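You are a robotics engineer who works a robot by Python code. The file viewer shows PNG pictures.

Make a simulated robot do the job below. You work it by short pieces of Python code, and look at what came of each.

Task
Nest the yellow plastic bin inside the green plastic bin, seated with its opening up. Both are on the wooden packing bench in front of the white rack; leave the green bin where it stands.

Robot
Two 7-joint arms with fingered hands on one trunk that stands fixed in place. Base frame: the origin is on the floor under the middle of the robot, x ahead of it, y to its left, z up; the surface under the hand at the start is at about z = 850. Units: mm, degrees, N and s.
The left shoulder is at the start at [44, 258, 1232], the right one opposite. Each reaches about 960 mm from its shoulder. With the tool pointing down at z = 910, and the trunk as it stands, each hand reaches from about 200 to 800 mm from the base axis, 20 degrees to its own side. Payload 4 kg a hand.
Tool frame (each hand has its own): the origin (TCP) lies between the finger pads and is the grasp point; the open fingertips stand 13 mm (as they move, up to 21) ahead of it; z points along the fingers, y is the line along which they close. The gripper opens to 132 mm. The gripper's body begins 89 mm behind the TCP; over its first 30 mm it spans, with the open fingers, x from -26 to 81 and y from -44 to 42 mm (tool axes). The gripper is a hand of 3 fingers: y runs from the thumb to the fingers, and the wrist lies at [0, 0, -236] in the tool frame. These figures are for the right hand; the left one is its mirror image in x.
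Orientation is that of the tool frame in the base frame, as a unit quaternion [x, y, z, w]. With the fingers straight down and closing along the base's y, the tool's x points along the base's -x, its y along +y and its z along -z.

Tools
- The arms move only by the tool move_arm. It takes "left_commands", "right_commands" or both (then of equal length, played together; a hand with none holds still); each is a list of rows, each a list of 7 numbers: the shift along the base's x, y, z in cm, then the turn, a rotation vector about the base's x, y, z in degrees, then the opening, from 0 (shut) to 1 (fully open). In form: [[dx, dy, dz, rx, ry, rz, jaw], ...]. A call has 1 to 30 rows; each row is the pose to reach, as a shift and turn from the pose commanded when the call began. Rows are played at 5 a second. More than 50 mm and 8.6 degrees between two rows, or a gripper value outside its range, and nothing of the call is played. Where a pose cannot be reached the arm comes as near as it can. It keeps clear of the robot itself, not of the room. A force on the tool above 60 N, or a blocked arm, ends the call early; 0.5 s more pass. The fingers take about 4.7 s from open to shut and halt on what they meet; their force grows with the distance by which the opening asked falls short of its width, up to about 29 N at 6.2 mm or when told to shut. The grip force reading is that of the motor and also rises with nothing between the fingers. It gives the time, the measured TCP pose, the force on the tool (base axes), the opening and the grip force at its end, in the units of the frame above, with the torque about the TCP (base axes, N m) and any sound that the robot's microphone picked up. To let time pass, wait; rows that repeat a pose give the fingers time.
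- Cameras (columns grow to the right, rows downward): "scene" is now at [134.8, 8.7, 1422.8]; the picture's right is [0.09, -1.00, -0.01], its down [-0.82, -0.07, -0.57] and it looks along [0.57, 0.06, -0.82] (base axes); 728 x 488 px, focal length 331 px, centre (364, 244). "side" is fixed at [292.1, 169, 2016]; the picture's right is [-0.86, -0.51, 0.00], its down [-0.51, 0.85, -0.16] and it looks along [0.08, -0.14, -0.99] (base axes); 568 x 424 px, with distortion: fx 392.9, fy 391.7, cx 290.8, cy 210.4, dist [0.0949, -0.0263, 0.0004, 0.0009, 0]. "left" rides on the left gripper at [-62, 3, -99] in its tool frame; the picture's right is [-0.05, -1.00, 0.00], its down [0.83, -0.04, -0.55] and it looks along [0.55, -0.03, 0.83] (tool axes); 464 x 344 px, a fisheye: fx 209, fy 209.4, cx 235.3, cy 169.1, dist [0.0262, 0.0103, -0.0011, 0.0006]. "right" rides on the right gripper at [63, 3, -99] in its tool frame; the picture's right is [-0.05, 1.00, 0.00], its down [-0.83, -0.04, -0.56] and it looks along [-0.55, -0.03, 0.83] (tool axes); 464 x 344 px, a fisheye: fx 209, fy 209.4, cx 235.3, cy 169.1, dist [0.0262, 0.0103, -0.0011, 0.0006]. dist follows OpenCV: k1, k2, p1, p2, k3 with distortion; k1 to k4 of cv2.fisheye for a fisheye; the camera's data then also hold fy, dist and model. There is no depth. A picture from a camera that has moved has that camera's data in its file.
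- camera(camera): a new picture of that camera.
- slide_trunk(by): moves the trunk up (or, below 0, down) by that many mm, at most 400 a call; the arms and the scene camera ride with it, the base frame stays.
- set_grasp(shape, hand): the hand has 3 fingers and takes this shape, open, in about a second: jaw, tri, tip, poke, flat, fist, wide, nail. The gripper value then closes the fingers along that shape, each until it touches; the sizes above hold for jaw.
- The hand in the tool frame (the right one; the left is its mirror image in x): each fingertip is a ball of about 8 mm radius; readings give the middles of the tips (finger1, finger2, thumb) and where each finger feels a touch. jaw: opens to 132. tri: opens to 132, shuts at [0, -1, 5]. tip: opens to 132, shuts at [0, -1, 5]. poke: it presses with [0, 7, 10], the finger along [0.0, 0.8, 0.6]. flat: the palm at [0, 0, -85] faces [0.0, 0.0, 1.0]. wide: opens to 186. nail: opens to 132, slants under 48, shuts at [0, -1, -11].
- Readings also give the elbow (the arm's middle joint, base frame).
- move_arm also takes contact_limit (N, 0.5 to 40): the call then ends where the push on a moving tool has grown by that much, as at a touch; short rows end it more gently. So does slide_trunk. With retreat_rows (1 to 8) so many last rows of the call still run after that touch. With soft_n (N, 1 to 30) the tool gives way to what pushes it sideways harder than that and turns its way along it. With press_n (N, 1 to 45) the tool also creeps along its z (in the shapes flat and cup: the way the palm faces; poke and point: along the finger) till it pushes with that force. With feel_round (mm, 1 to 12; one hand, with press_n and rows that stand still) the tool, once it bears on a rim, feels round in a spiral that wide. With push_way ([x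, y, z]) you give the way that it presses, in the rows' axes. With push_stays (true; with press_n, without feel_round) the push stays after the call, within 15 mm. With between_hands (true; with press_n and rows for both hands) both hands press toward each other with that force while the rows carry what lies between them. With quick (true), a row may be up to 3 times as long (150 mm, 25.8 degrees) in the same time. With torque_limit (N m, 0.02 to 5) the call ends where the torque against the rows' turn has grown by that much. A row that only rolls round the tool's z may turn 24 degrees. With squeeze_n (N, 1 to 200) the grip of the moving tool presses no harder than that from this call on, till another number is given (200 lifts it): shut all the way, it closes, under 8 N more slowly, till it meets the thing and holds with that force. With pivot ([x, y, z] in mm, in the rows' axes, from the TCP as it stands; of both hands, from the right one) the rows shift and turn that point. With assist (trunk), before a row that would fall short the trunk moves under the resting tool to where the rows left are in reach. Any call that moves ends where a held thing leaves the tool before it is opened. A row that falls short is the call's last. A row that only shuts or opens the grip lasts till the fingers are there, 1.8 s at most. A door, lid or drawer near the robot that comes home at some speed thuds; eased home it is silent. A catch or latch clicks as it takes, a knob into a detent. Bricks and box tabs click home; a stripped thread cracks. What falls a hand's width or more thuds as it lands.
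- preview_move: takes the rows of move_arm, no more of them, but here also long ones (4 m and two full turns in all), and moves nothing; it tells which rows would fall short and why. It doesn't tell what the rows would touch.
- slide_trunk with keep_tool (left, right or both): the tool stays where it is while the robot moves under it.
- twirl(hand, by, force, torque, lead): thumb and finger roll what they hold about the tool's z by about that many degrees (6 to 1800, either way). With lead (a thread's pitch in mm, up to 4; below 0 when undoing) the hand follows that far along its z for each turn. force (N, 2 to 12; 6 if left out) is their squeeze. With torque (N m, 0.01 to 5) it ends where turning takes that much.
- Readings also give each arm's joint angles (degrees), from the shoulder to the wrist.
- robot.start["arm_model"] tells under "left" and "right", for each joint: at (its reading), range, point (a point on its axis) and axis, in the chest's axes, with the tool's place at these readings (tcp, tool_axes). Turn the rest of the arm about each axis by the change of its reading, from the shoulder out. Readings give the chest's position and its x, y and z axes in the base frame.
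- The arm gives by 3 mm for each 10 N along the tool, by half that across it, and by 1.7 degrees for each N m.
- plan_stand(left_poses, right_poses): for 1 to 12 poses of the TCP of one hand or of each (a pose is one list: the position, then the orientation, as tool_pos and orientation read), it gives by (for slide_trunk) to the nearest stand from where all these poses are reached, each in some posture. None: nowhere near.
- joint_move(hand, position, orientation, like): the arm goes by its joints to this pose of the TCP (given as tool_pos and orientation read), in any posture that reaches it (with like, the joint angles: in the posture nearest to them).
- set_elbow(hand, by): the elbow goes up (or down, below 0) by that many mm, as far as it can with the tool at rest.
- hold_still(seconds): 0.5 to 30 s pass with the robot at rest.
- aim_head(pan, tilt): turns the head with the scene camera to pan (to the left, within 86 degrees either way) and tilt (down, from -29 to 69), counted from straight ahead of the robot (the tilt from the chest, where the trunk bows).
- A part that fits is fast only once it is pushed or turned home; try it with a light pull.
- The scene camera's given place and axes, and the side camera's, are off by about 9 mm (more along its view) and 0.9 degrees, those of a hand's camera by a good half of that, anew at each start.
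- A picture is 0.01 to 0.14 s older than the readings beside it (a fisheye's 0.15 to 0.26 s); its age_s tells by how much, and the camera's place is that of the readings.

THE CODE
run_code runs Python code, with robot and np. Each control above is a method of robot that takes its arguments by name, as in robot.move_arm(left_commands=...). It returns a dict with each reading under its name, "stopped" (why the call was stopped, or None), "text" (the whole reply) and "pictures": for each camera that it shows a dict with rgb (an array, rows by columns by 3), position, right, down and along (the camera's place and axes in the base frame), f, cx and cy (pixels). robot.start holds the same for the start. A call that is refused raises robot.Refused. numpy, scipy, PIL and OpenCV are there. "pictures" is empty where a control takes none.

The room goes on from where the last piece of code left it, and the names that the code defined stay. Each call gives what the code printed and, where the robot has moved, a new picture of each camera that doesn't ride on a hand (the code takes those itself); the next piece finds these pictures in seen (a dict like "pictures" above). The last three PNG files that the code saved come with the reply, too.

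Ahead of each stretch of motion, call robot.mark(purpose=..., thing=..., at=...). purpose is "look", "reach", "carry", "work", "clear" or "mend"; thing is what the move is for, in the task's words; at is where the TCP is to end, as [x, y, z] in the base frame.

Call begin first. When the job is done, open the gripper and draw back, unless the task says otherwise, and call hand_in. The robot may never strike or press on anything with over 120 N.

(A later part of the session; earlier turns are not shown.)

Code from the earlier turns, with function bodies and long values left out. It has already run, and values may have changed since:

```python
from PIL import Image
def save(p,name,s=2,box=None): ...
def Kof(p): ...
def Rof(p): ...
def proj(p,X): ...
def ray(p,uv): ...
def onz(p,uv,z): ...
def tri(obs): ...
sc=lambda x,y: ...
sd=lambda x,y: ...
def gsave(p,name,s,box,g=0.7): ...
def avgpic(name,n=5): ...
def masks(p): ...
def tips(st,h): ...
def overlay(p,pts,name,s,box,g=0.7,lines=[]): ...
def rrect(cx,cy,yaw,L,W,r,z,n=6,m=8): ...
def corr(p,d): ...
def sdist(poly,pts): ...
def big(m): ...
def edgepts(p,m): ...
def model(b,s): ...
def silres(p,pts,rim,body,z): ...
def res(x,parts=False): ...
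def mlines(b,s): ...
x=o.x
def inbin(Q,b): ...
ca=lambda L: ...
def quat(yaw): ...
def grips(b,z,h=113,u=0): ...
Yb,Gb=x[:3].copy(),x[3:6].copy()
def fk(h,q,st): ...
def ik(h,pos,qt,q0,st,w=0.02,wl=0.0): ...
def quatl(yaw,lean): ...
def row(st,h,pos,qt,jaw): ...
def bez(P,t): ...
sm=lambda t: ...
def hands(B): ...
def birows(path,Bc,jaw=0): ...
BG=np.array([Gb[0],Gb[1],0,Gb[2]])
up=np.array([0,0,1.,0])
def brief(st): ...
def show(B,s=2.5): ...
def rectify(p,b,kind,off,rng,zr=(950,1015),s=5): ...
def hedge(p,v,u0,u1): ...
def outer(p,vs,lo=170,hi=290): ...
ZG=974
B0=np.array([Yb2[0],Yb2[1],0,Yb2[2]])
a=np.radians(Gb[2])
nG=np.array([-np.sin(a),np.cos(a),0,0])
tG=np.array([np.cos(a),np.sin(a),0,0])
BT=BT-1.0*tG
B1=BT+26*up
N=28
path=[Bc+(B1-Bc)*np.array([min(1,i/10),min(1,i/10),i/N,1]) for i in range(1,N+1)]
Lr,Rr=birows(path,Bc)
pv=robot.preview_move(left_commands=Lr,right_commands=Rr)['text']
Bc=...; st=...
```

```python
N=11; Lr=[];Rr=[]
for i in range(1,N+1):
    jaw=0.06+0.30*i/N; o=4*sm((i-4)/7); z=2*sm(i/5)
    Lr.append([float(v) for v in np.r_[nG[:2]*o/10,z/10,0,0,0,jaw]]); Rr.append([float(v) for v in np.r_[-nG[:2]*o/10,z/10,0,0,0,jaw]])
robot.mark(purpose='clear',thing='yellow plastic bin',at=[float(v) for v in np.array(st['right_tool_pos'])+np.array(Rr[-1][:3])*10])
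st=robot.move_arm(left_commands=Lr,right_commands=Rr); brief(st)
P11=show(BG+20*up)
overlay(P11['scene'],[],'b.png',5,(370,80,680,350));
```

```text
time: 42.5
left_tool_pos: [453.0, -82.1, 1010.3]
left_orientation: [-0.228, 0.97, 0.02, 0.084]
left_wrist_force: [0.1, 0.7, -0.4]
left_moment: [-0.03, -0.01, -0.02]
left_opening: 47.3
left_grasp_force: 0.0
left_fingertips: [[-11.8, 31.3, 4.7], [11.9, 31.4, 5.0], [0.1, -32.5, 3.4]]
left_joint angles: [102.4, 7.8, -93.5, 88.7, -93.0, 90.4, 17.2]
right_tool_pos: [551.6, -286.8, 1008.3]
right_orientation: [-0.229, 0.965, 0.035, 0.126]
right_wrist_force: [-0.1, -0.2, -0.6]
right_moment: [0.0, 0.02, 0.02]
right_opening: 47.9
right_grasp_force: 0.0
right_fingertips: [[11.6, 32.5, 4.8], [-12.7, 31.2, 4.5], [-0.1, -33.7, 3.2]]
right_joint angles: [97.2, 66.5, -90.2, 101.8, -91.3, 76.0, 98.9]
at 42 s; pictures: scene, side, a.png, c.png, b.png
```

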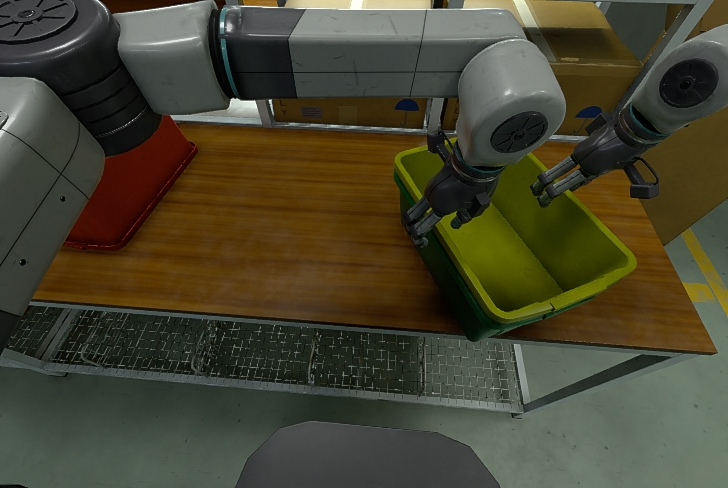

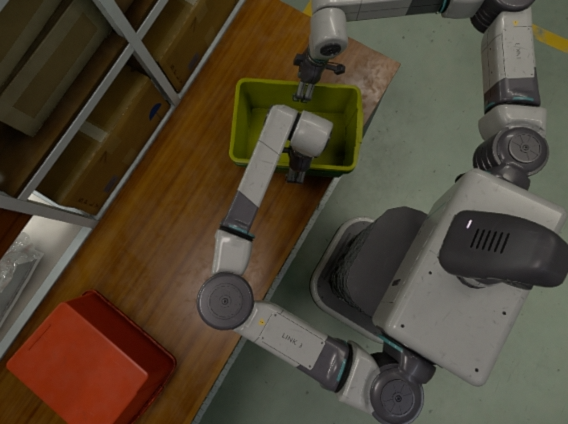

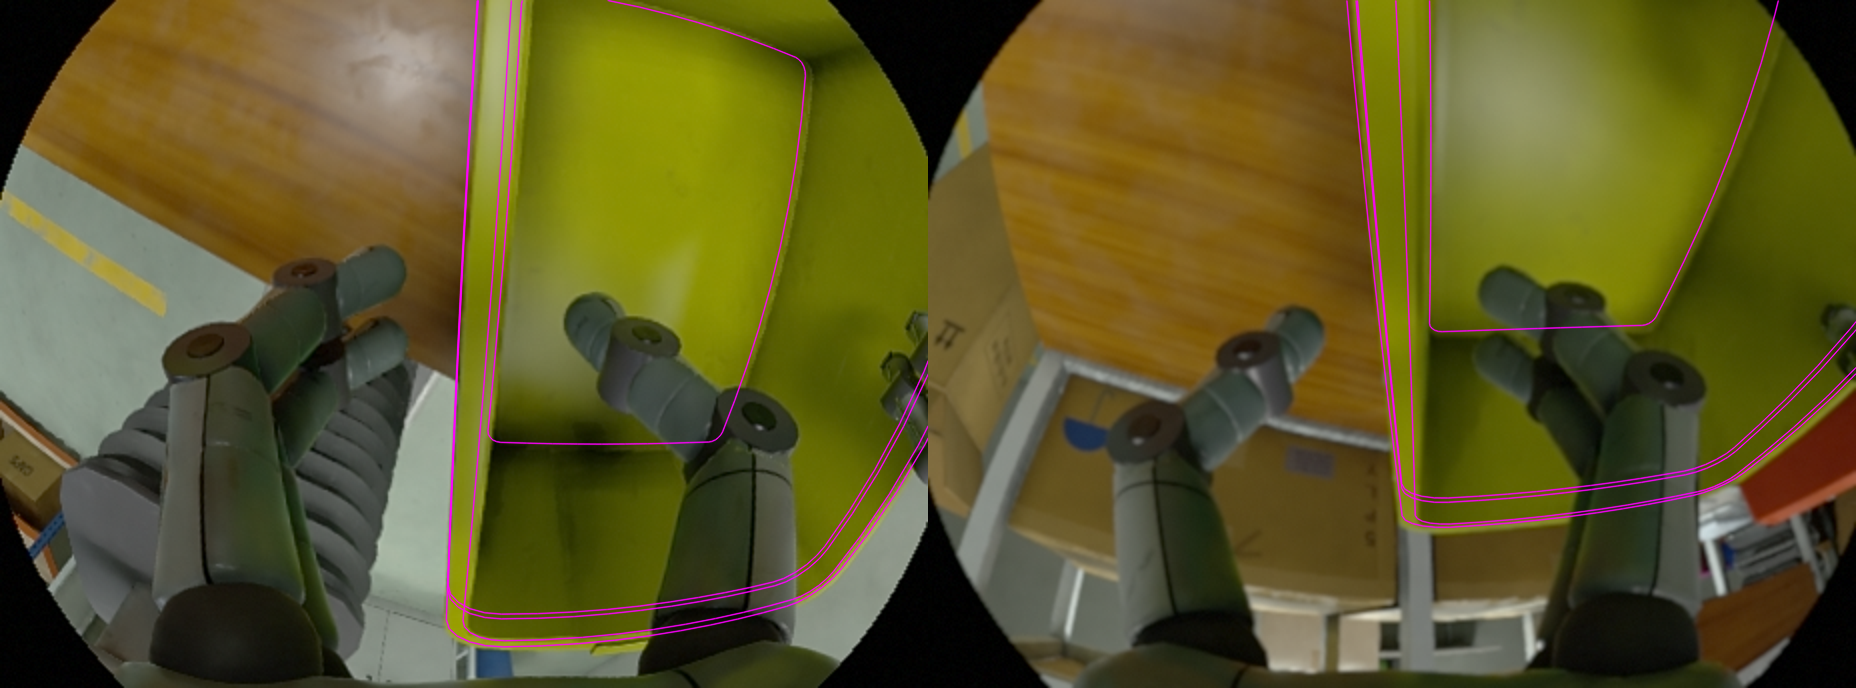

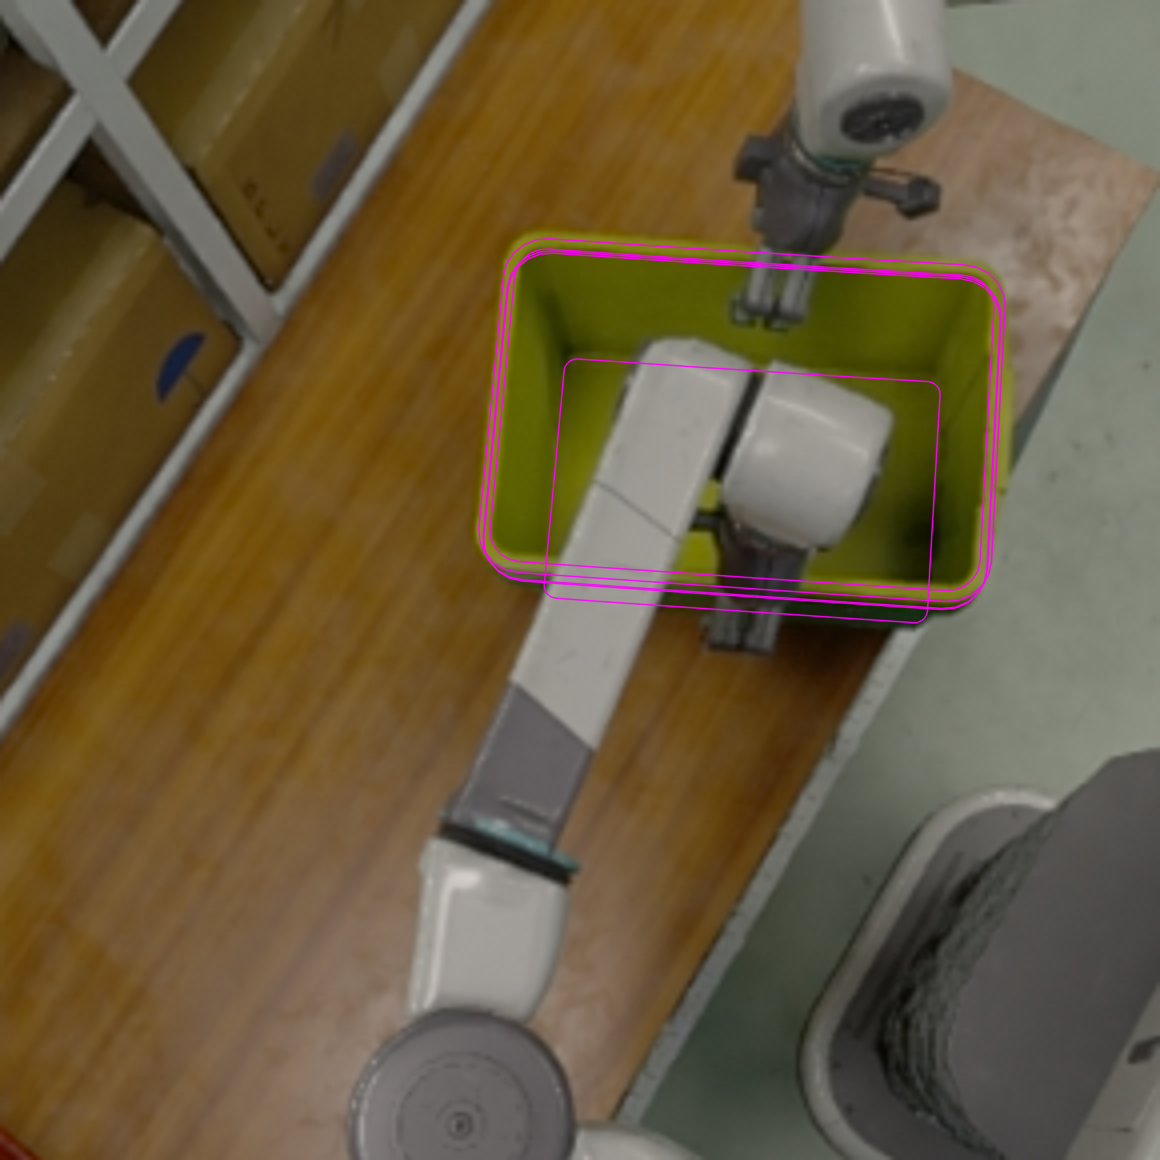

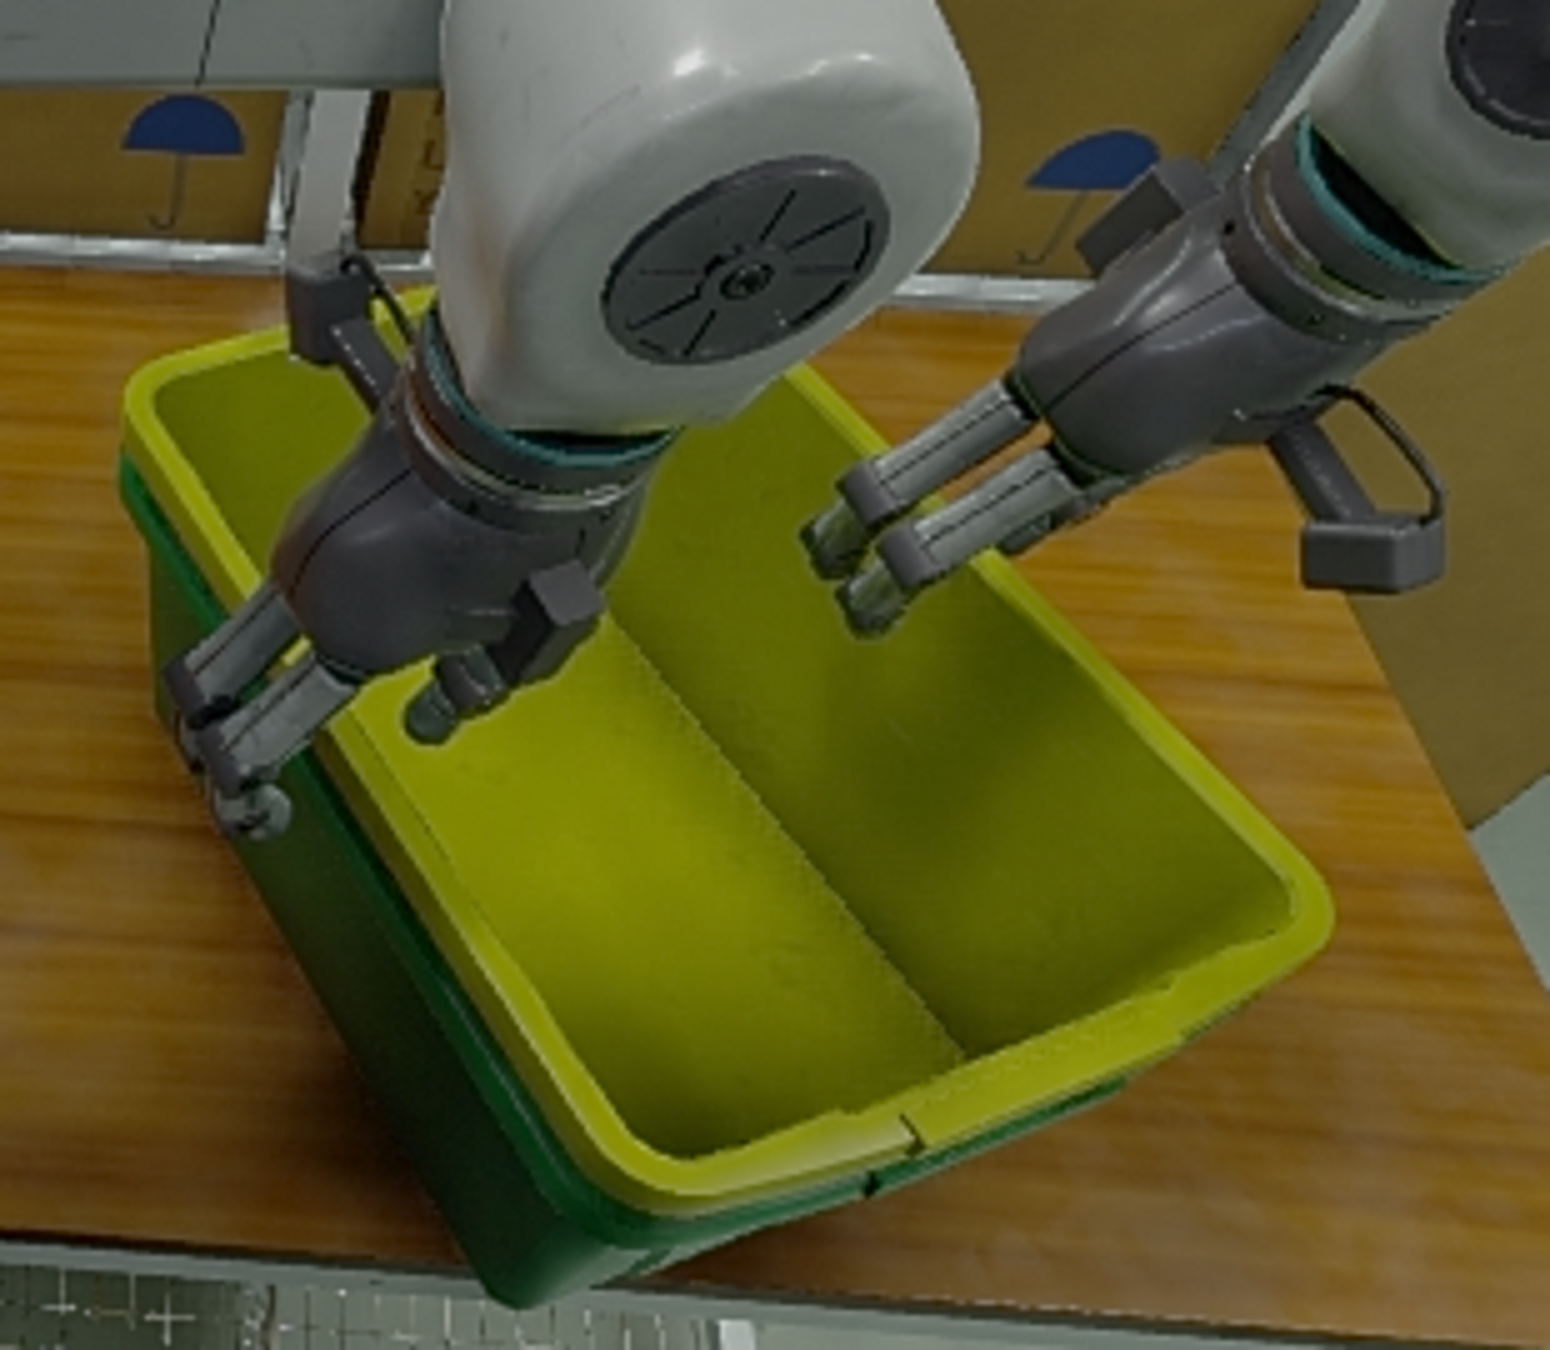

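```python
l0=np.array(st['left_tool_pos']); r0=np.array(st['right_tool_pos'])
le=np.array([440,170,1130.]); re=np.array([500,-360,1170.])
N=16; Lr=[];Rr=[]
for i in range(1,N+1):
    s=sm(i/N); jaw=min(1,0.36+0.64*i/N)
    Lr.append([float(v) for v in np.r_[(bez([l0,l0+[0,0,80],l0+[0,10,135],le+[0,-100,5],le],s)-l0)/10,0,0,0,jaw]])
    Rr.append([float(v) for v in np.r_[(bez([r0,r0+[0,0,70],r0+[0,0,120],re],s)-r0)/10,0,0,0,jaw]])
pv=robot.preview_move(left_commands=Lr,right_commands=Rr)['text']; print(pv.split('\n')[0])
if pv.startswith('every row'):
    robot.mark(purpose='clear',thing='yellow plastic bin',at=[float(v) for v in re])
    st=robot.move_arm(left_commands=Lr,right_commands=Rr); brief(st)
    P12=show(BG+24*up)
    overlay(P12['scene'],[],'b.png',5,(370,100,680,350),lines=[mlines(x[3:6],x[6:15])[3]])
    overlay(P12['left'],[],'a.png',3,(0,0,464,344))
    Image.fromarray(np.vstack([rectify(P12['scene'],Gb,'side',118.6,(-190,190),zr=(960,1050),s=4),rectify(P12['left'],Gb,'side',118.6,(-190,190),zr=(960,1050),s=4),rectify(P12['scene'],Gb,'end',-171,(-190,190),zr=(960,1050),s=4)])).save('c.png')
```

```text
every row is in reach
time: 46.6
left_tool_pos: [439.1, 168.5, 1131.5]
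left_orientation: [-0.228, 0.97, 0.02, 0.084]
left_wrist_force: [0.2, -0.2, -0.6]
left_moment: [0.0, 0.04, 0.0]
left_opening: 132.1
left_grasp_force: 0.0
left_fingertips: [[-12.1, 74.2, 5.6], [12.1, 73.8, 6.1], [0.0, -76.6, 3.7]]
left_joint angles: [110.5, 50.1, -84.5, 113.4, -84.7, 101.5, -0.2]
right_tool_pos: [498.4, -360.1, 1170.2]
right_orientation: [-0.229, 0.965, 0.035, 0.126]
right_wrist_force: [-0.2, -0.3, 0.1]
right_moment: [0.02, 0.0, 0.0]
right_opening: 131.6
right_grasp_force: 0.0
right_fingertips: [[12.3, 73.8, 5.6], [-11.7, 73.6, 5.3], [-0.7, -74.8, 4.4]]
right_joint angles: [110.3, 76.1, -81.7, 102.3, -81.4, 95.8, 91.4]
at 47 s; pictures: scene, side, b.png, a.png, c.png
```

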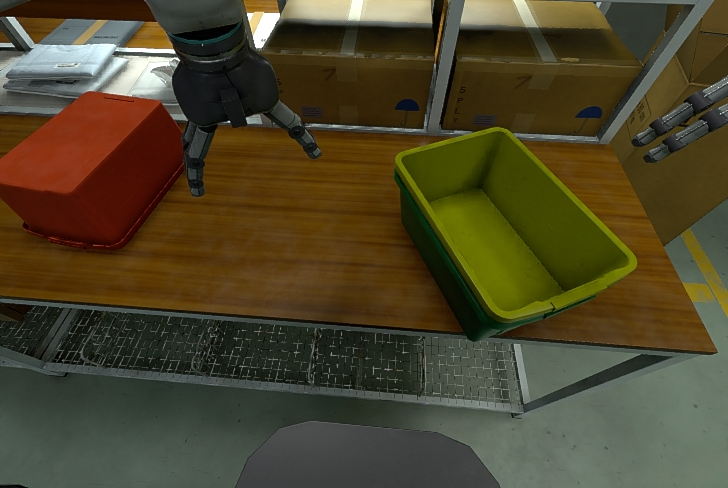

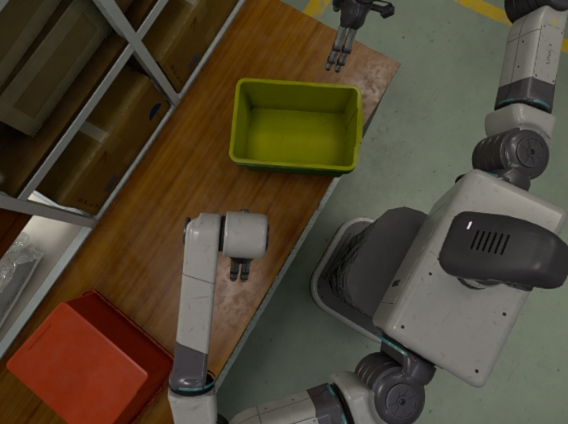

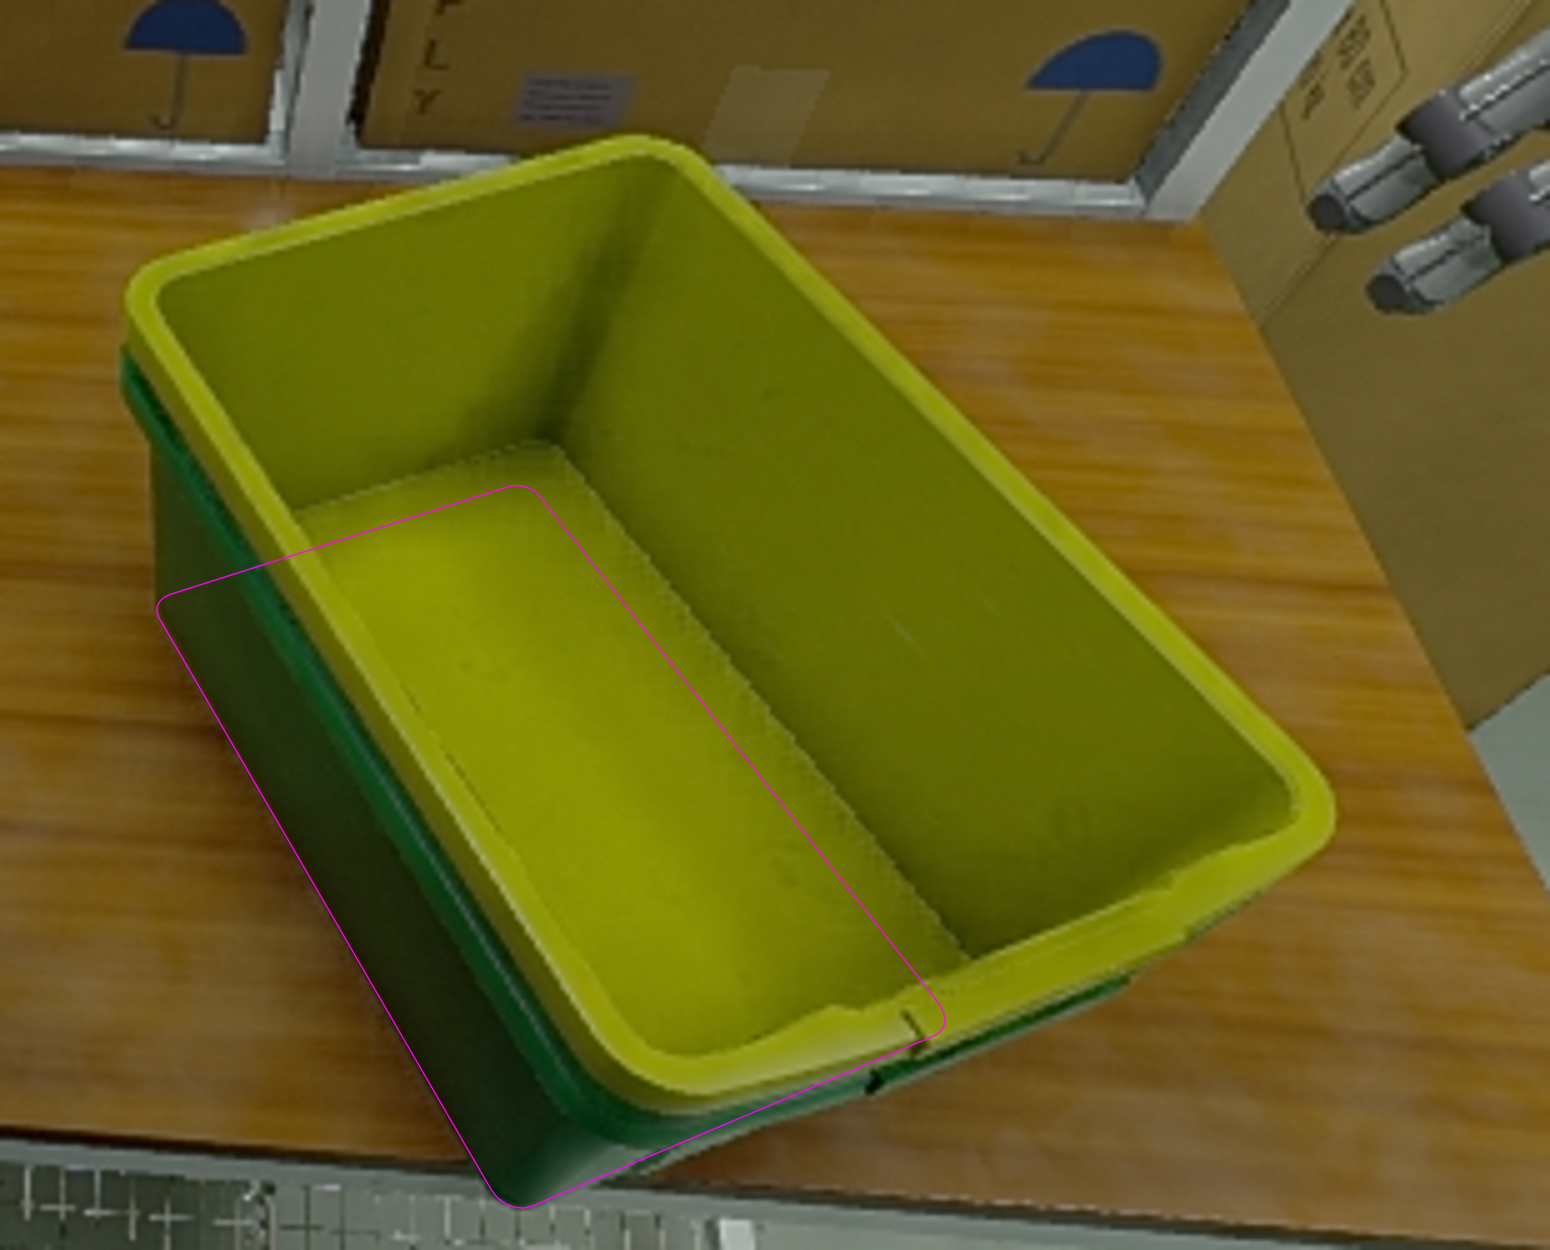

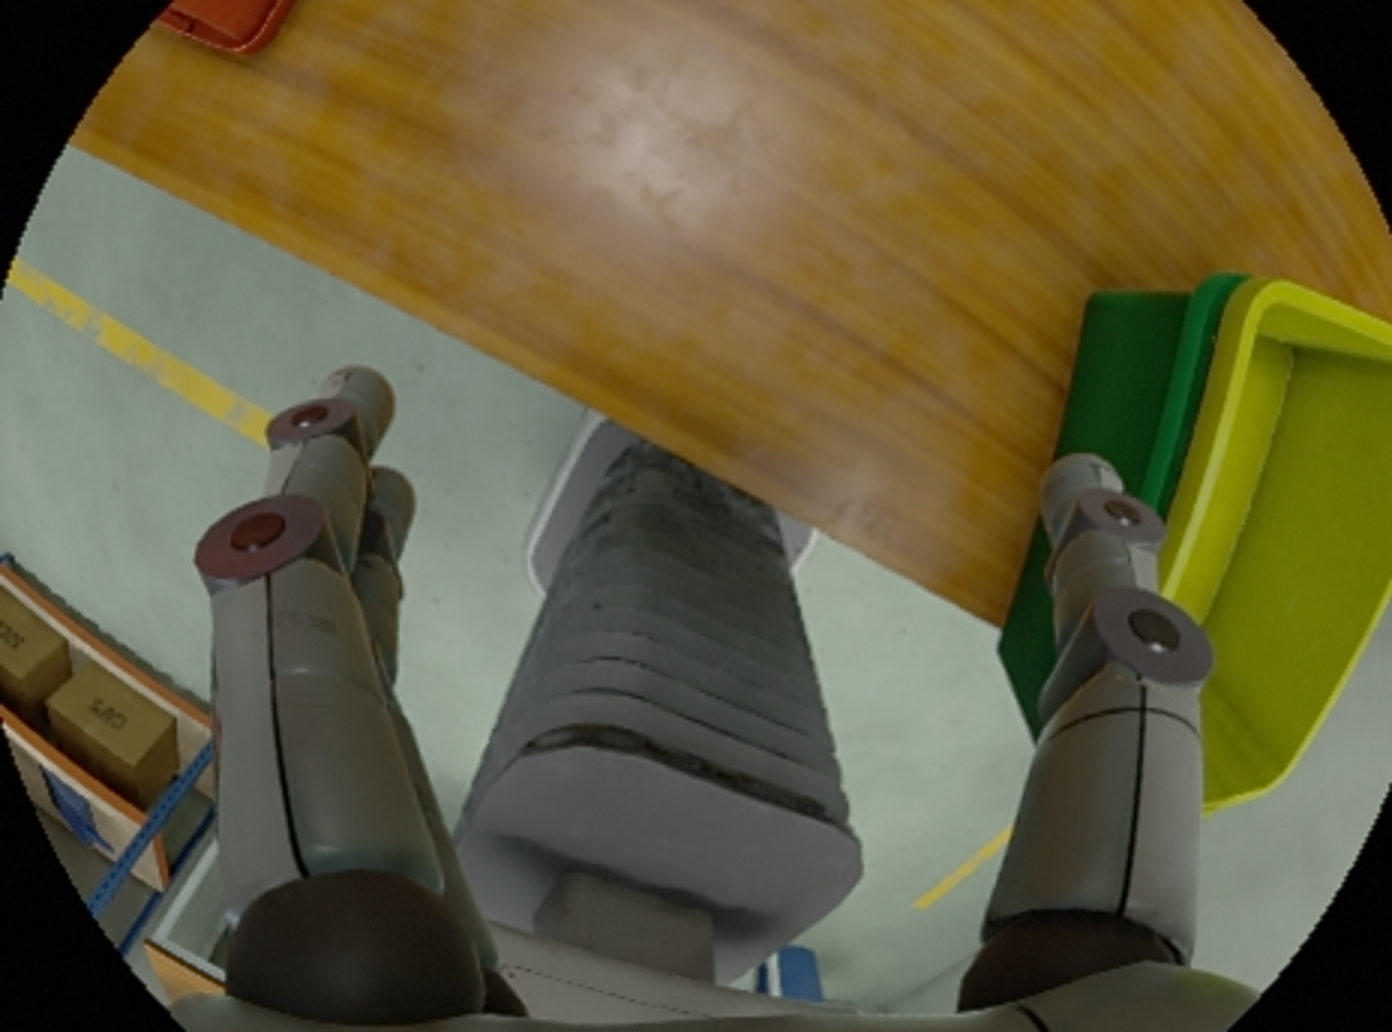

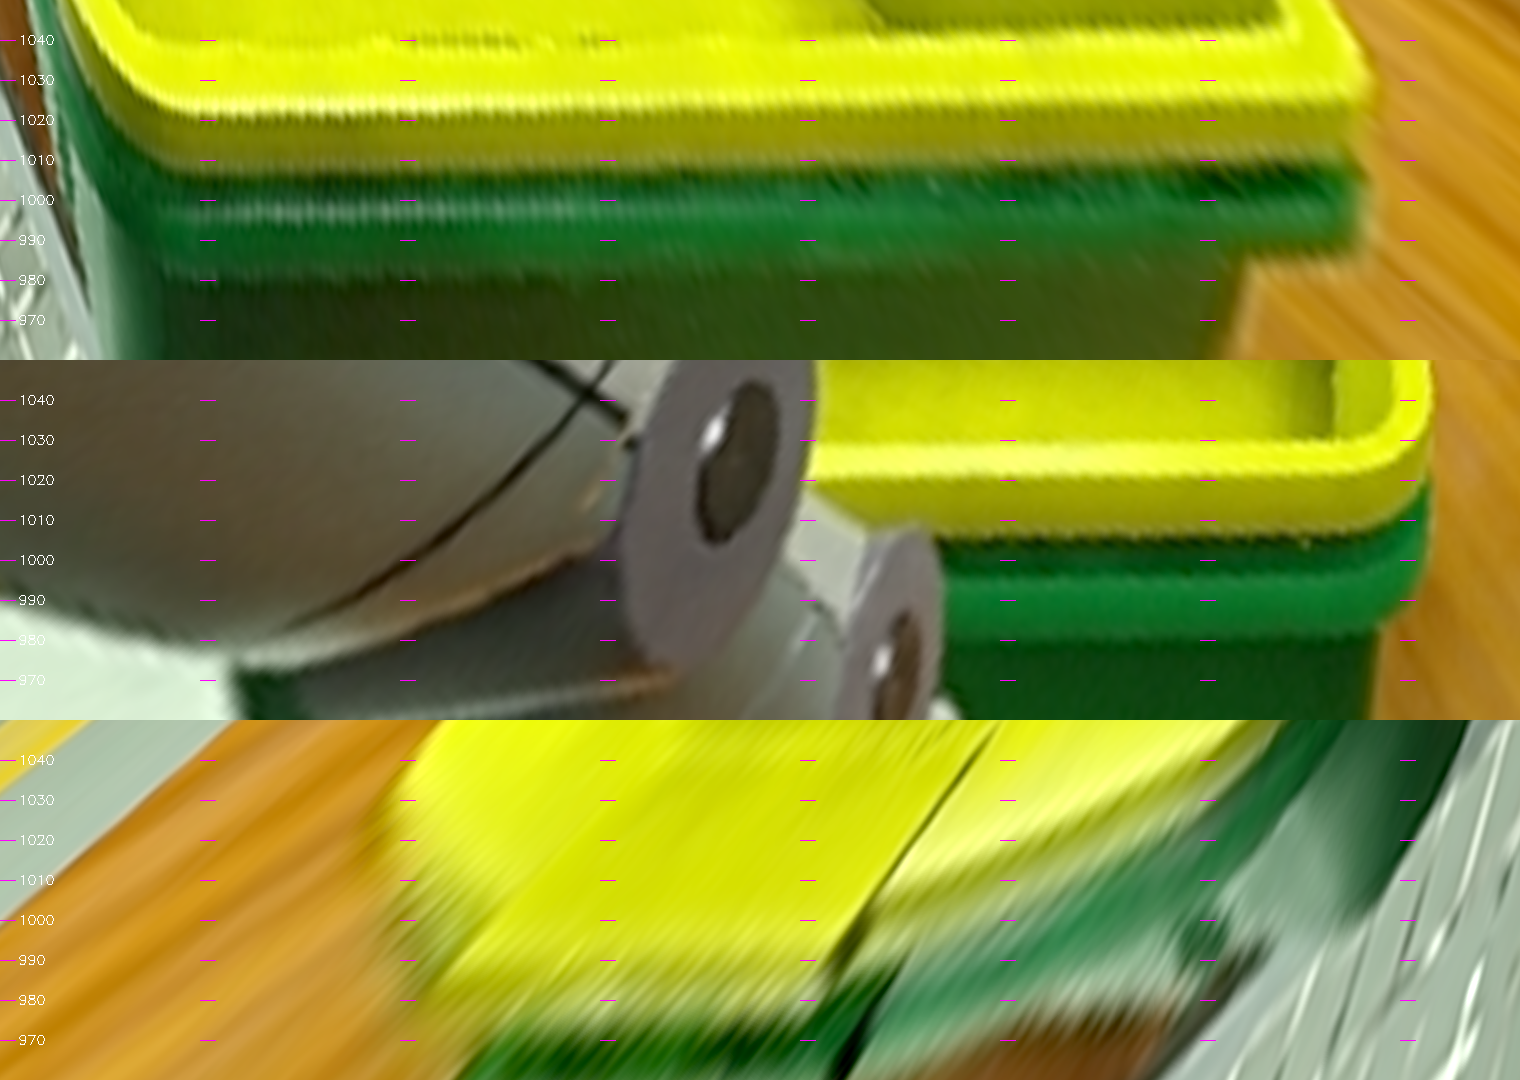

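Request:
hand_in()

```text
Handed in.
```

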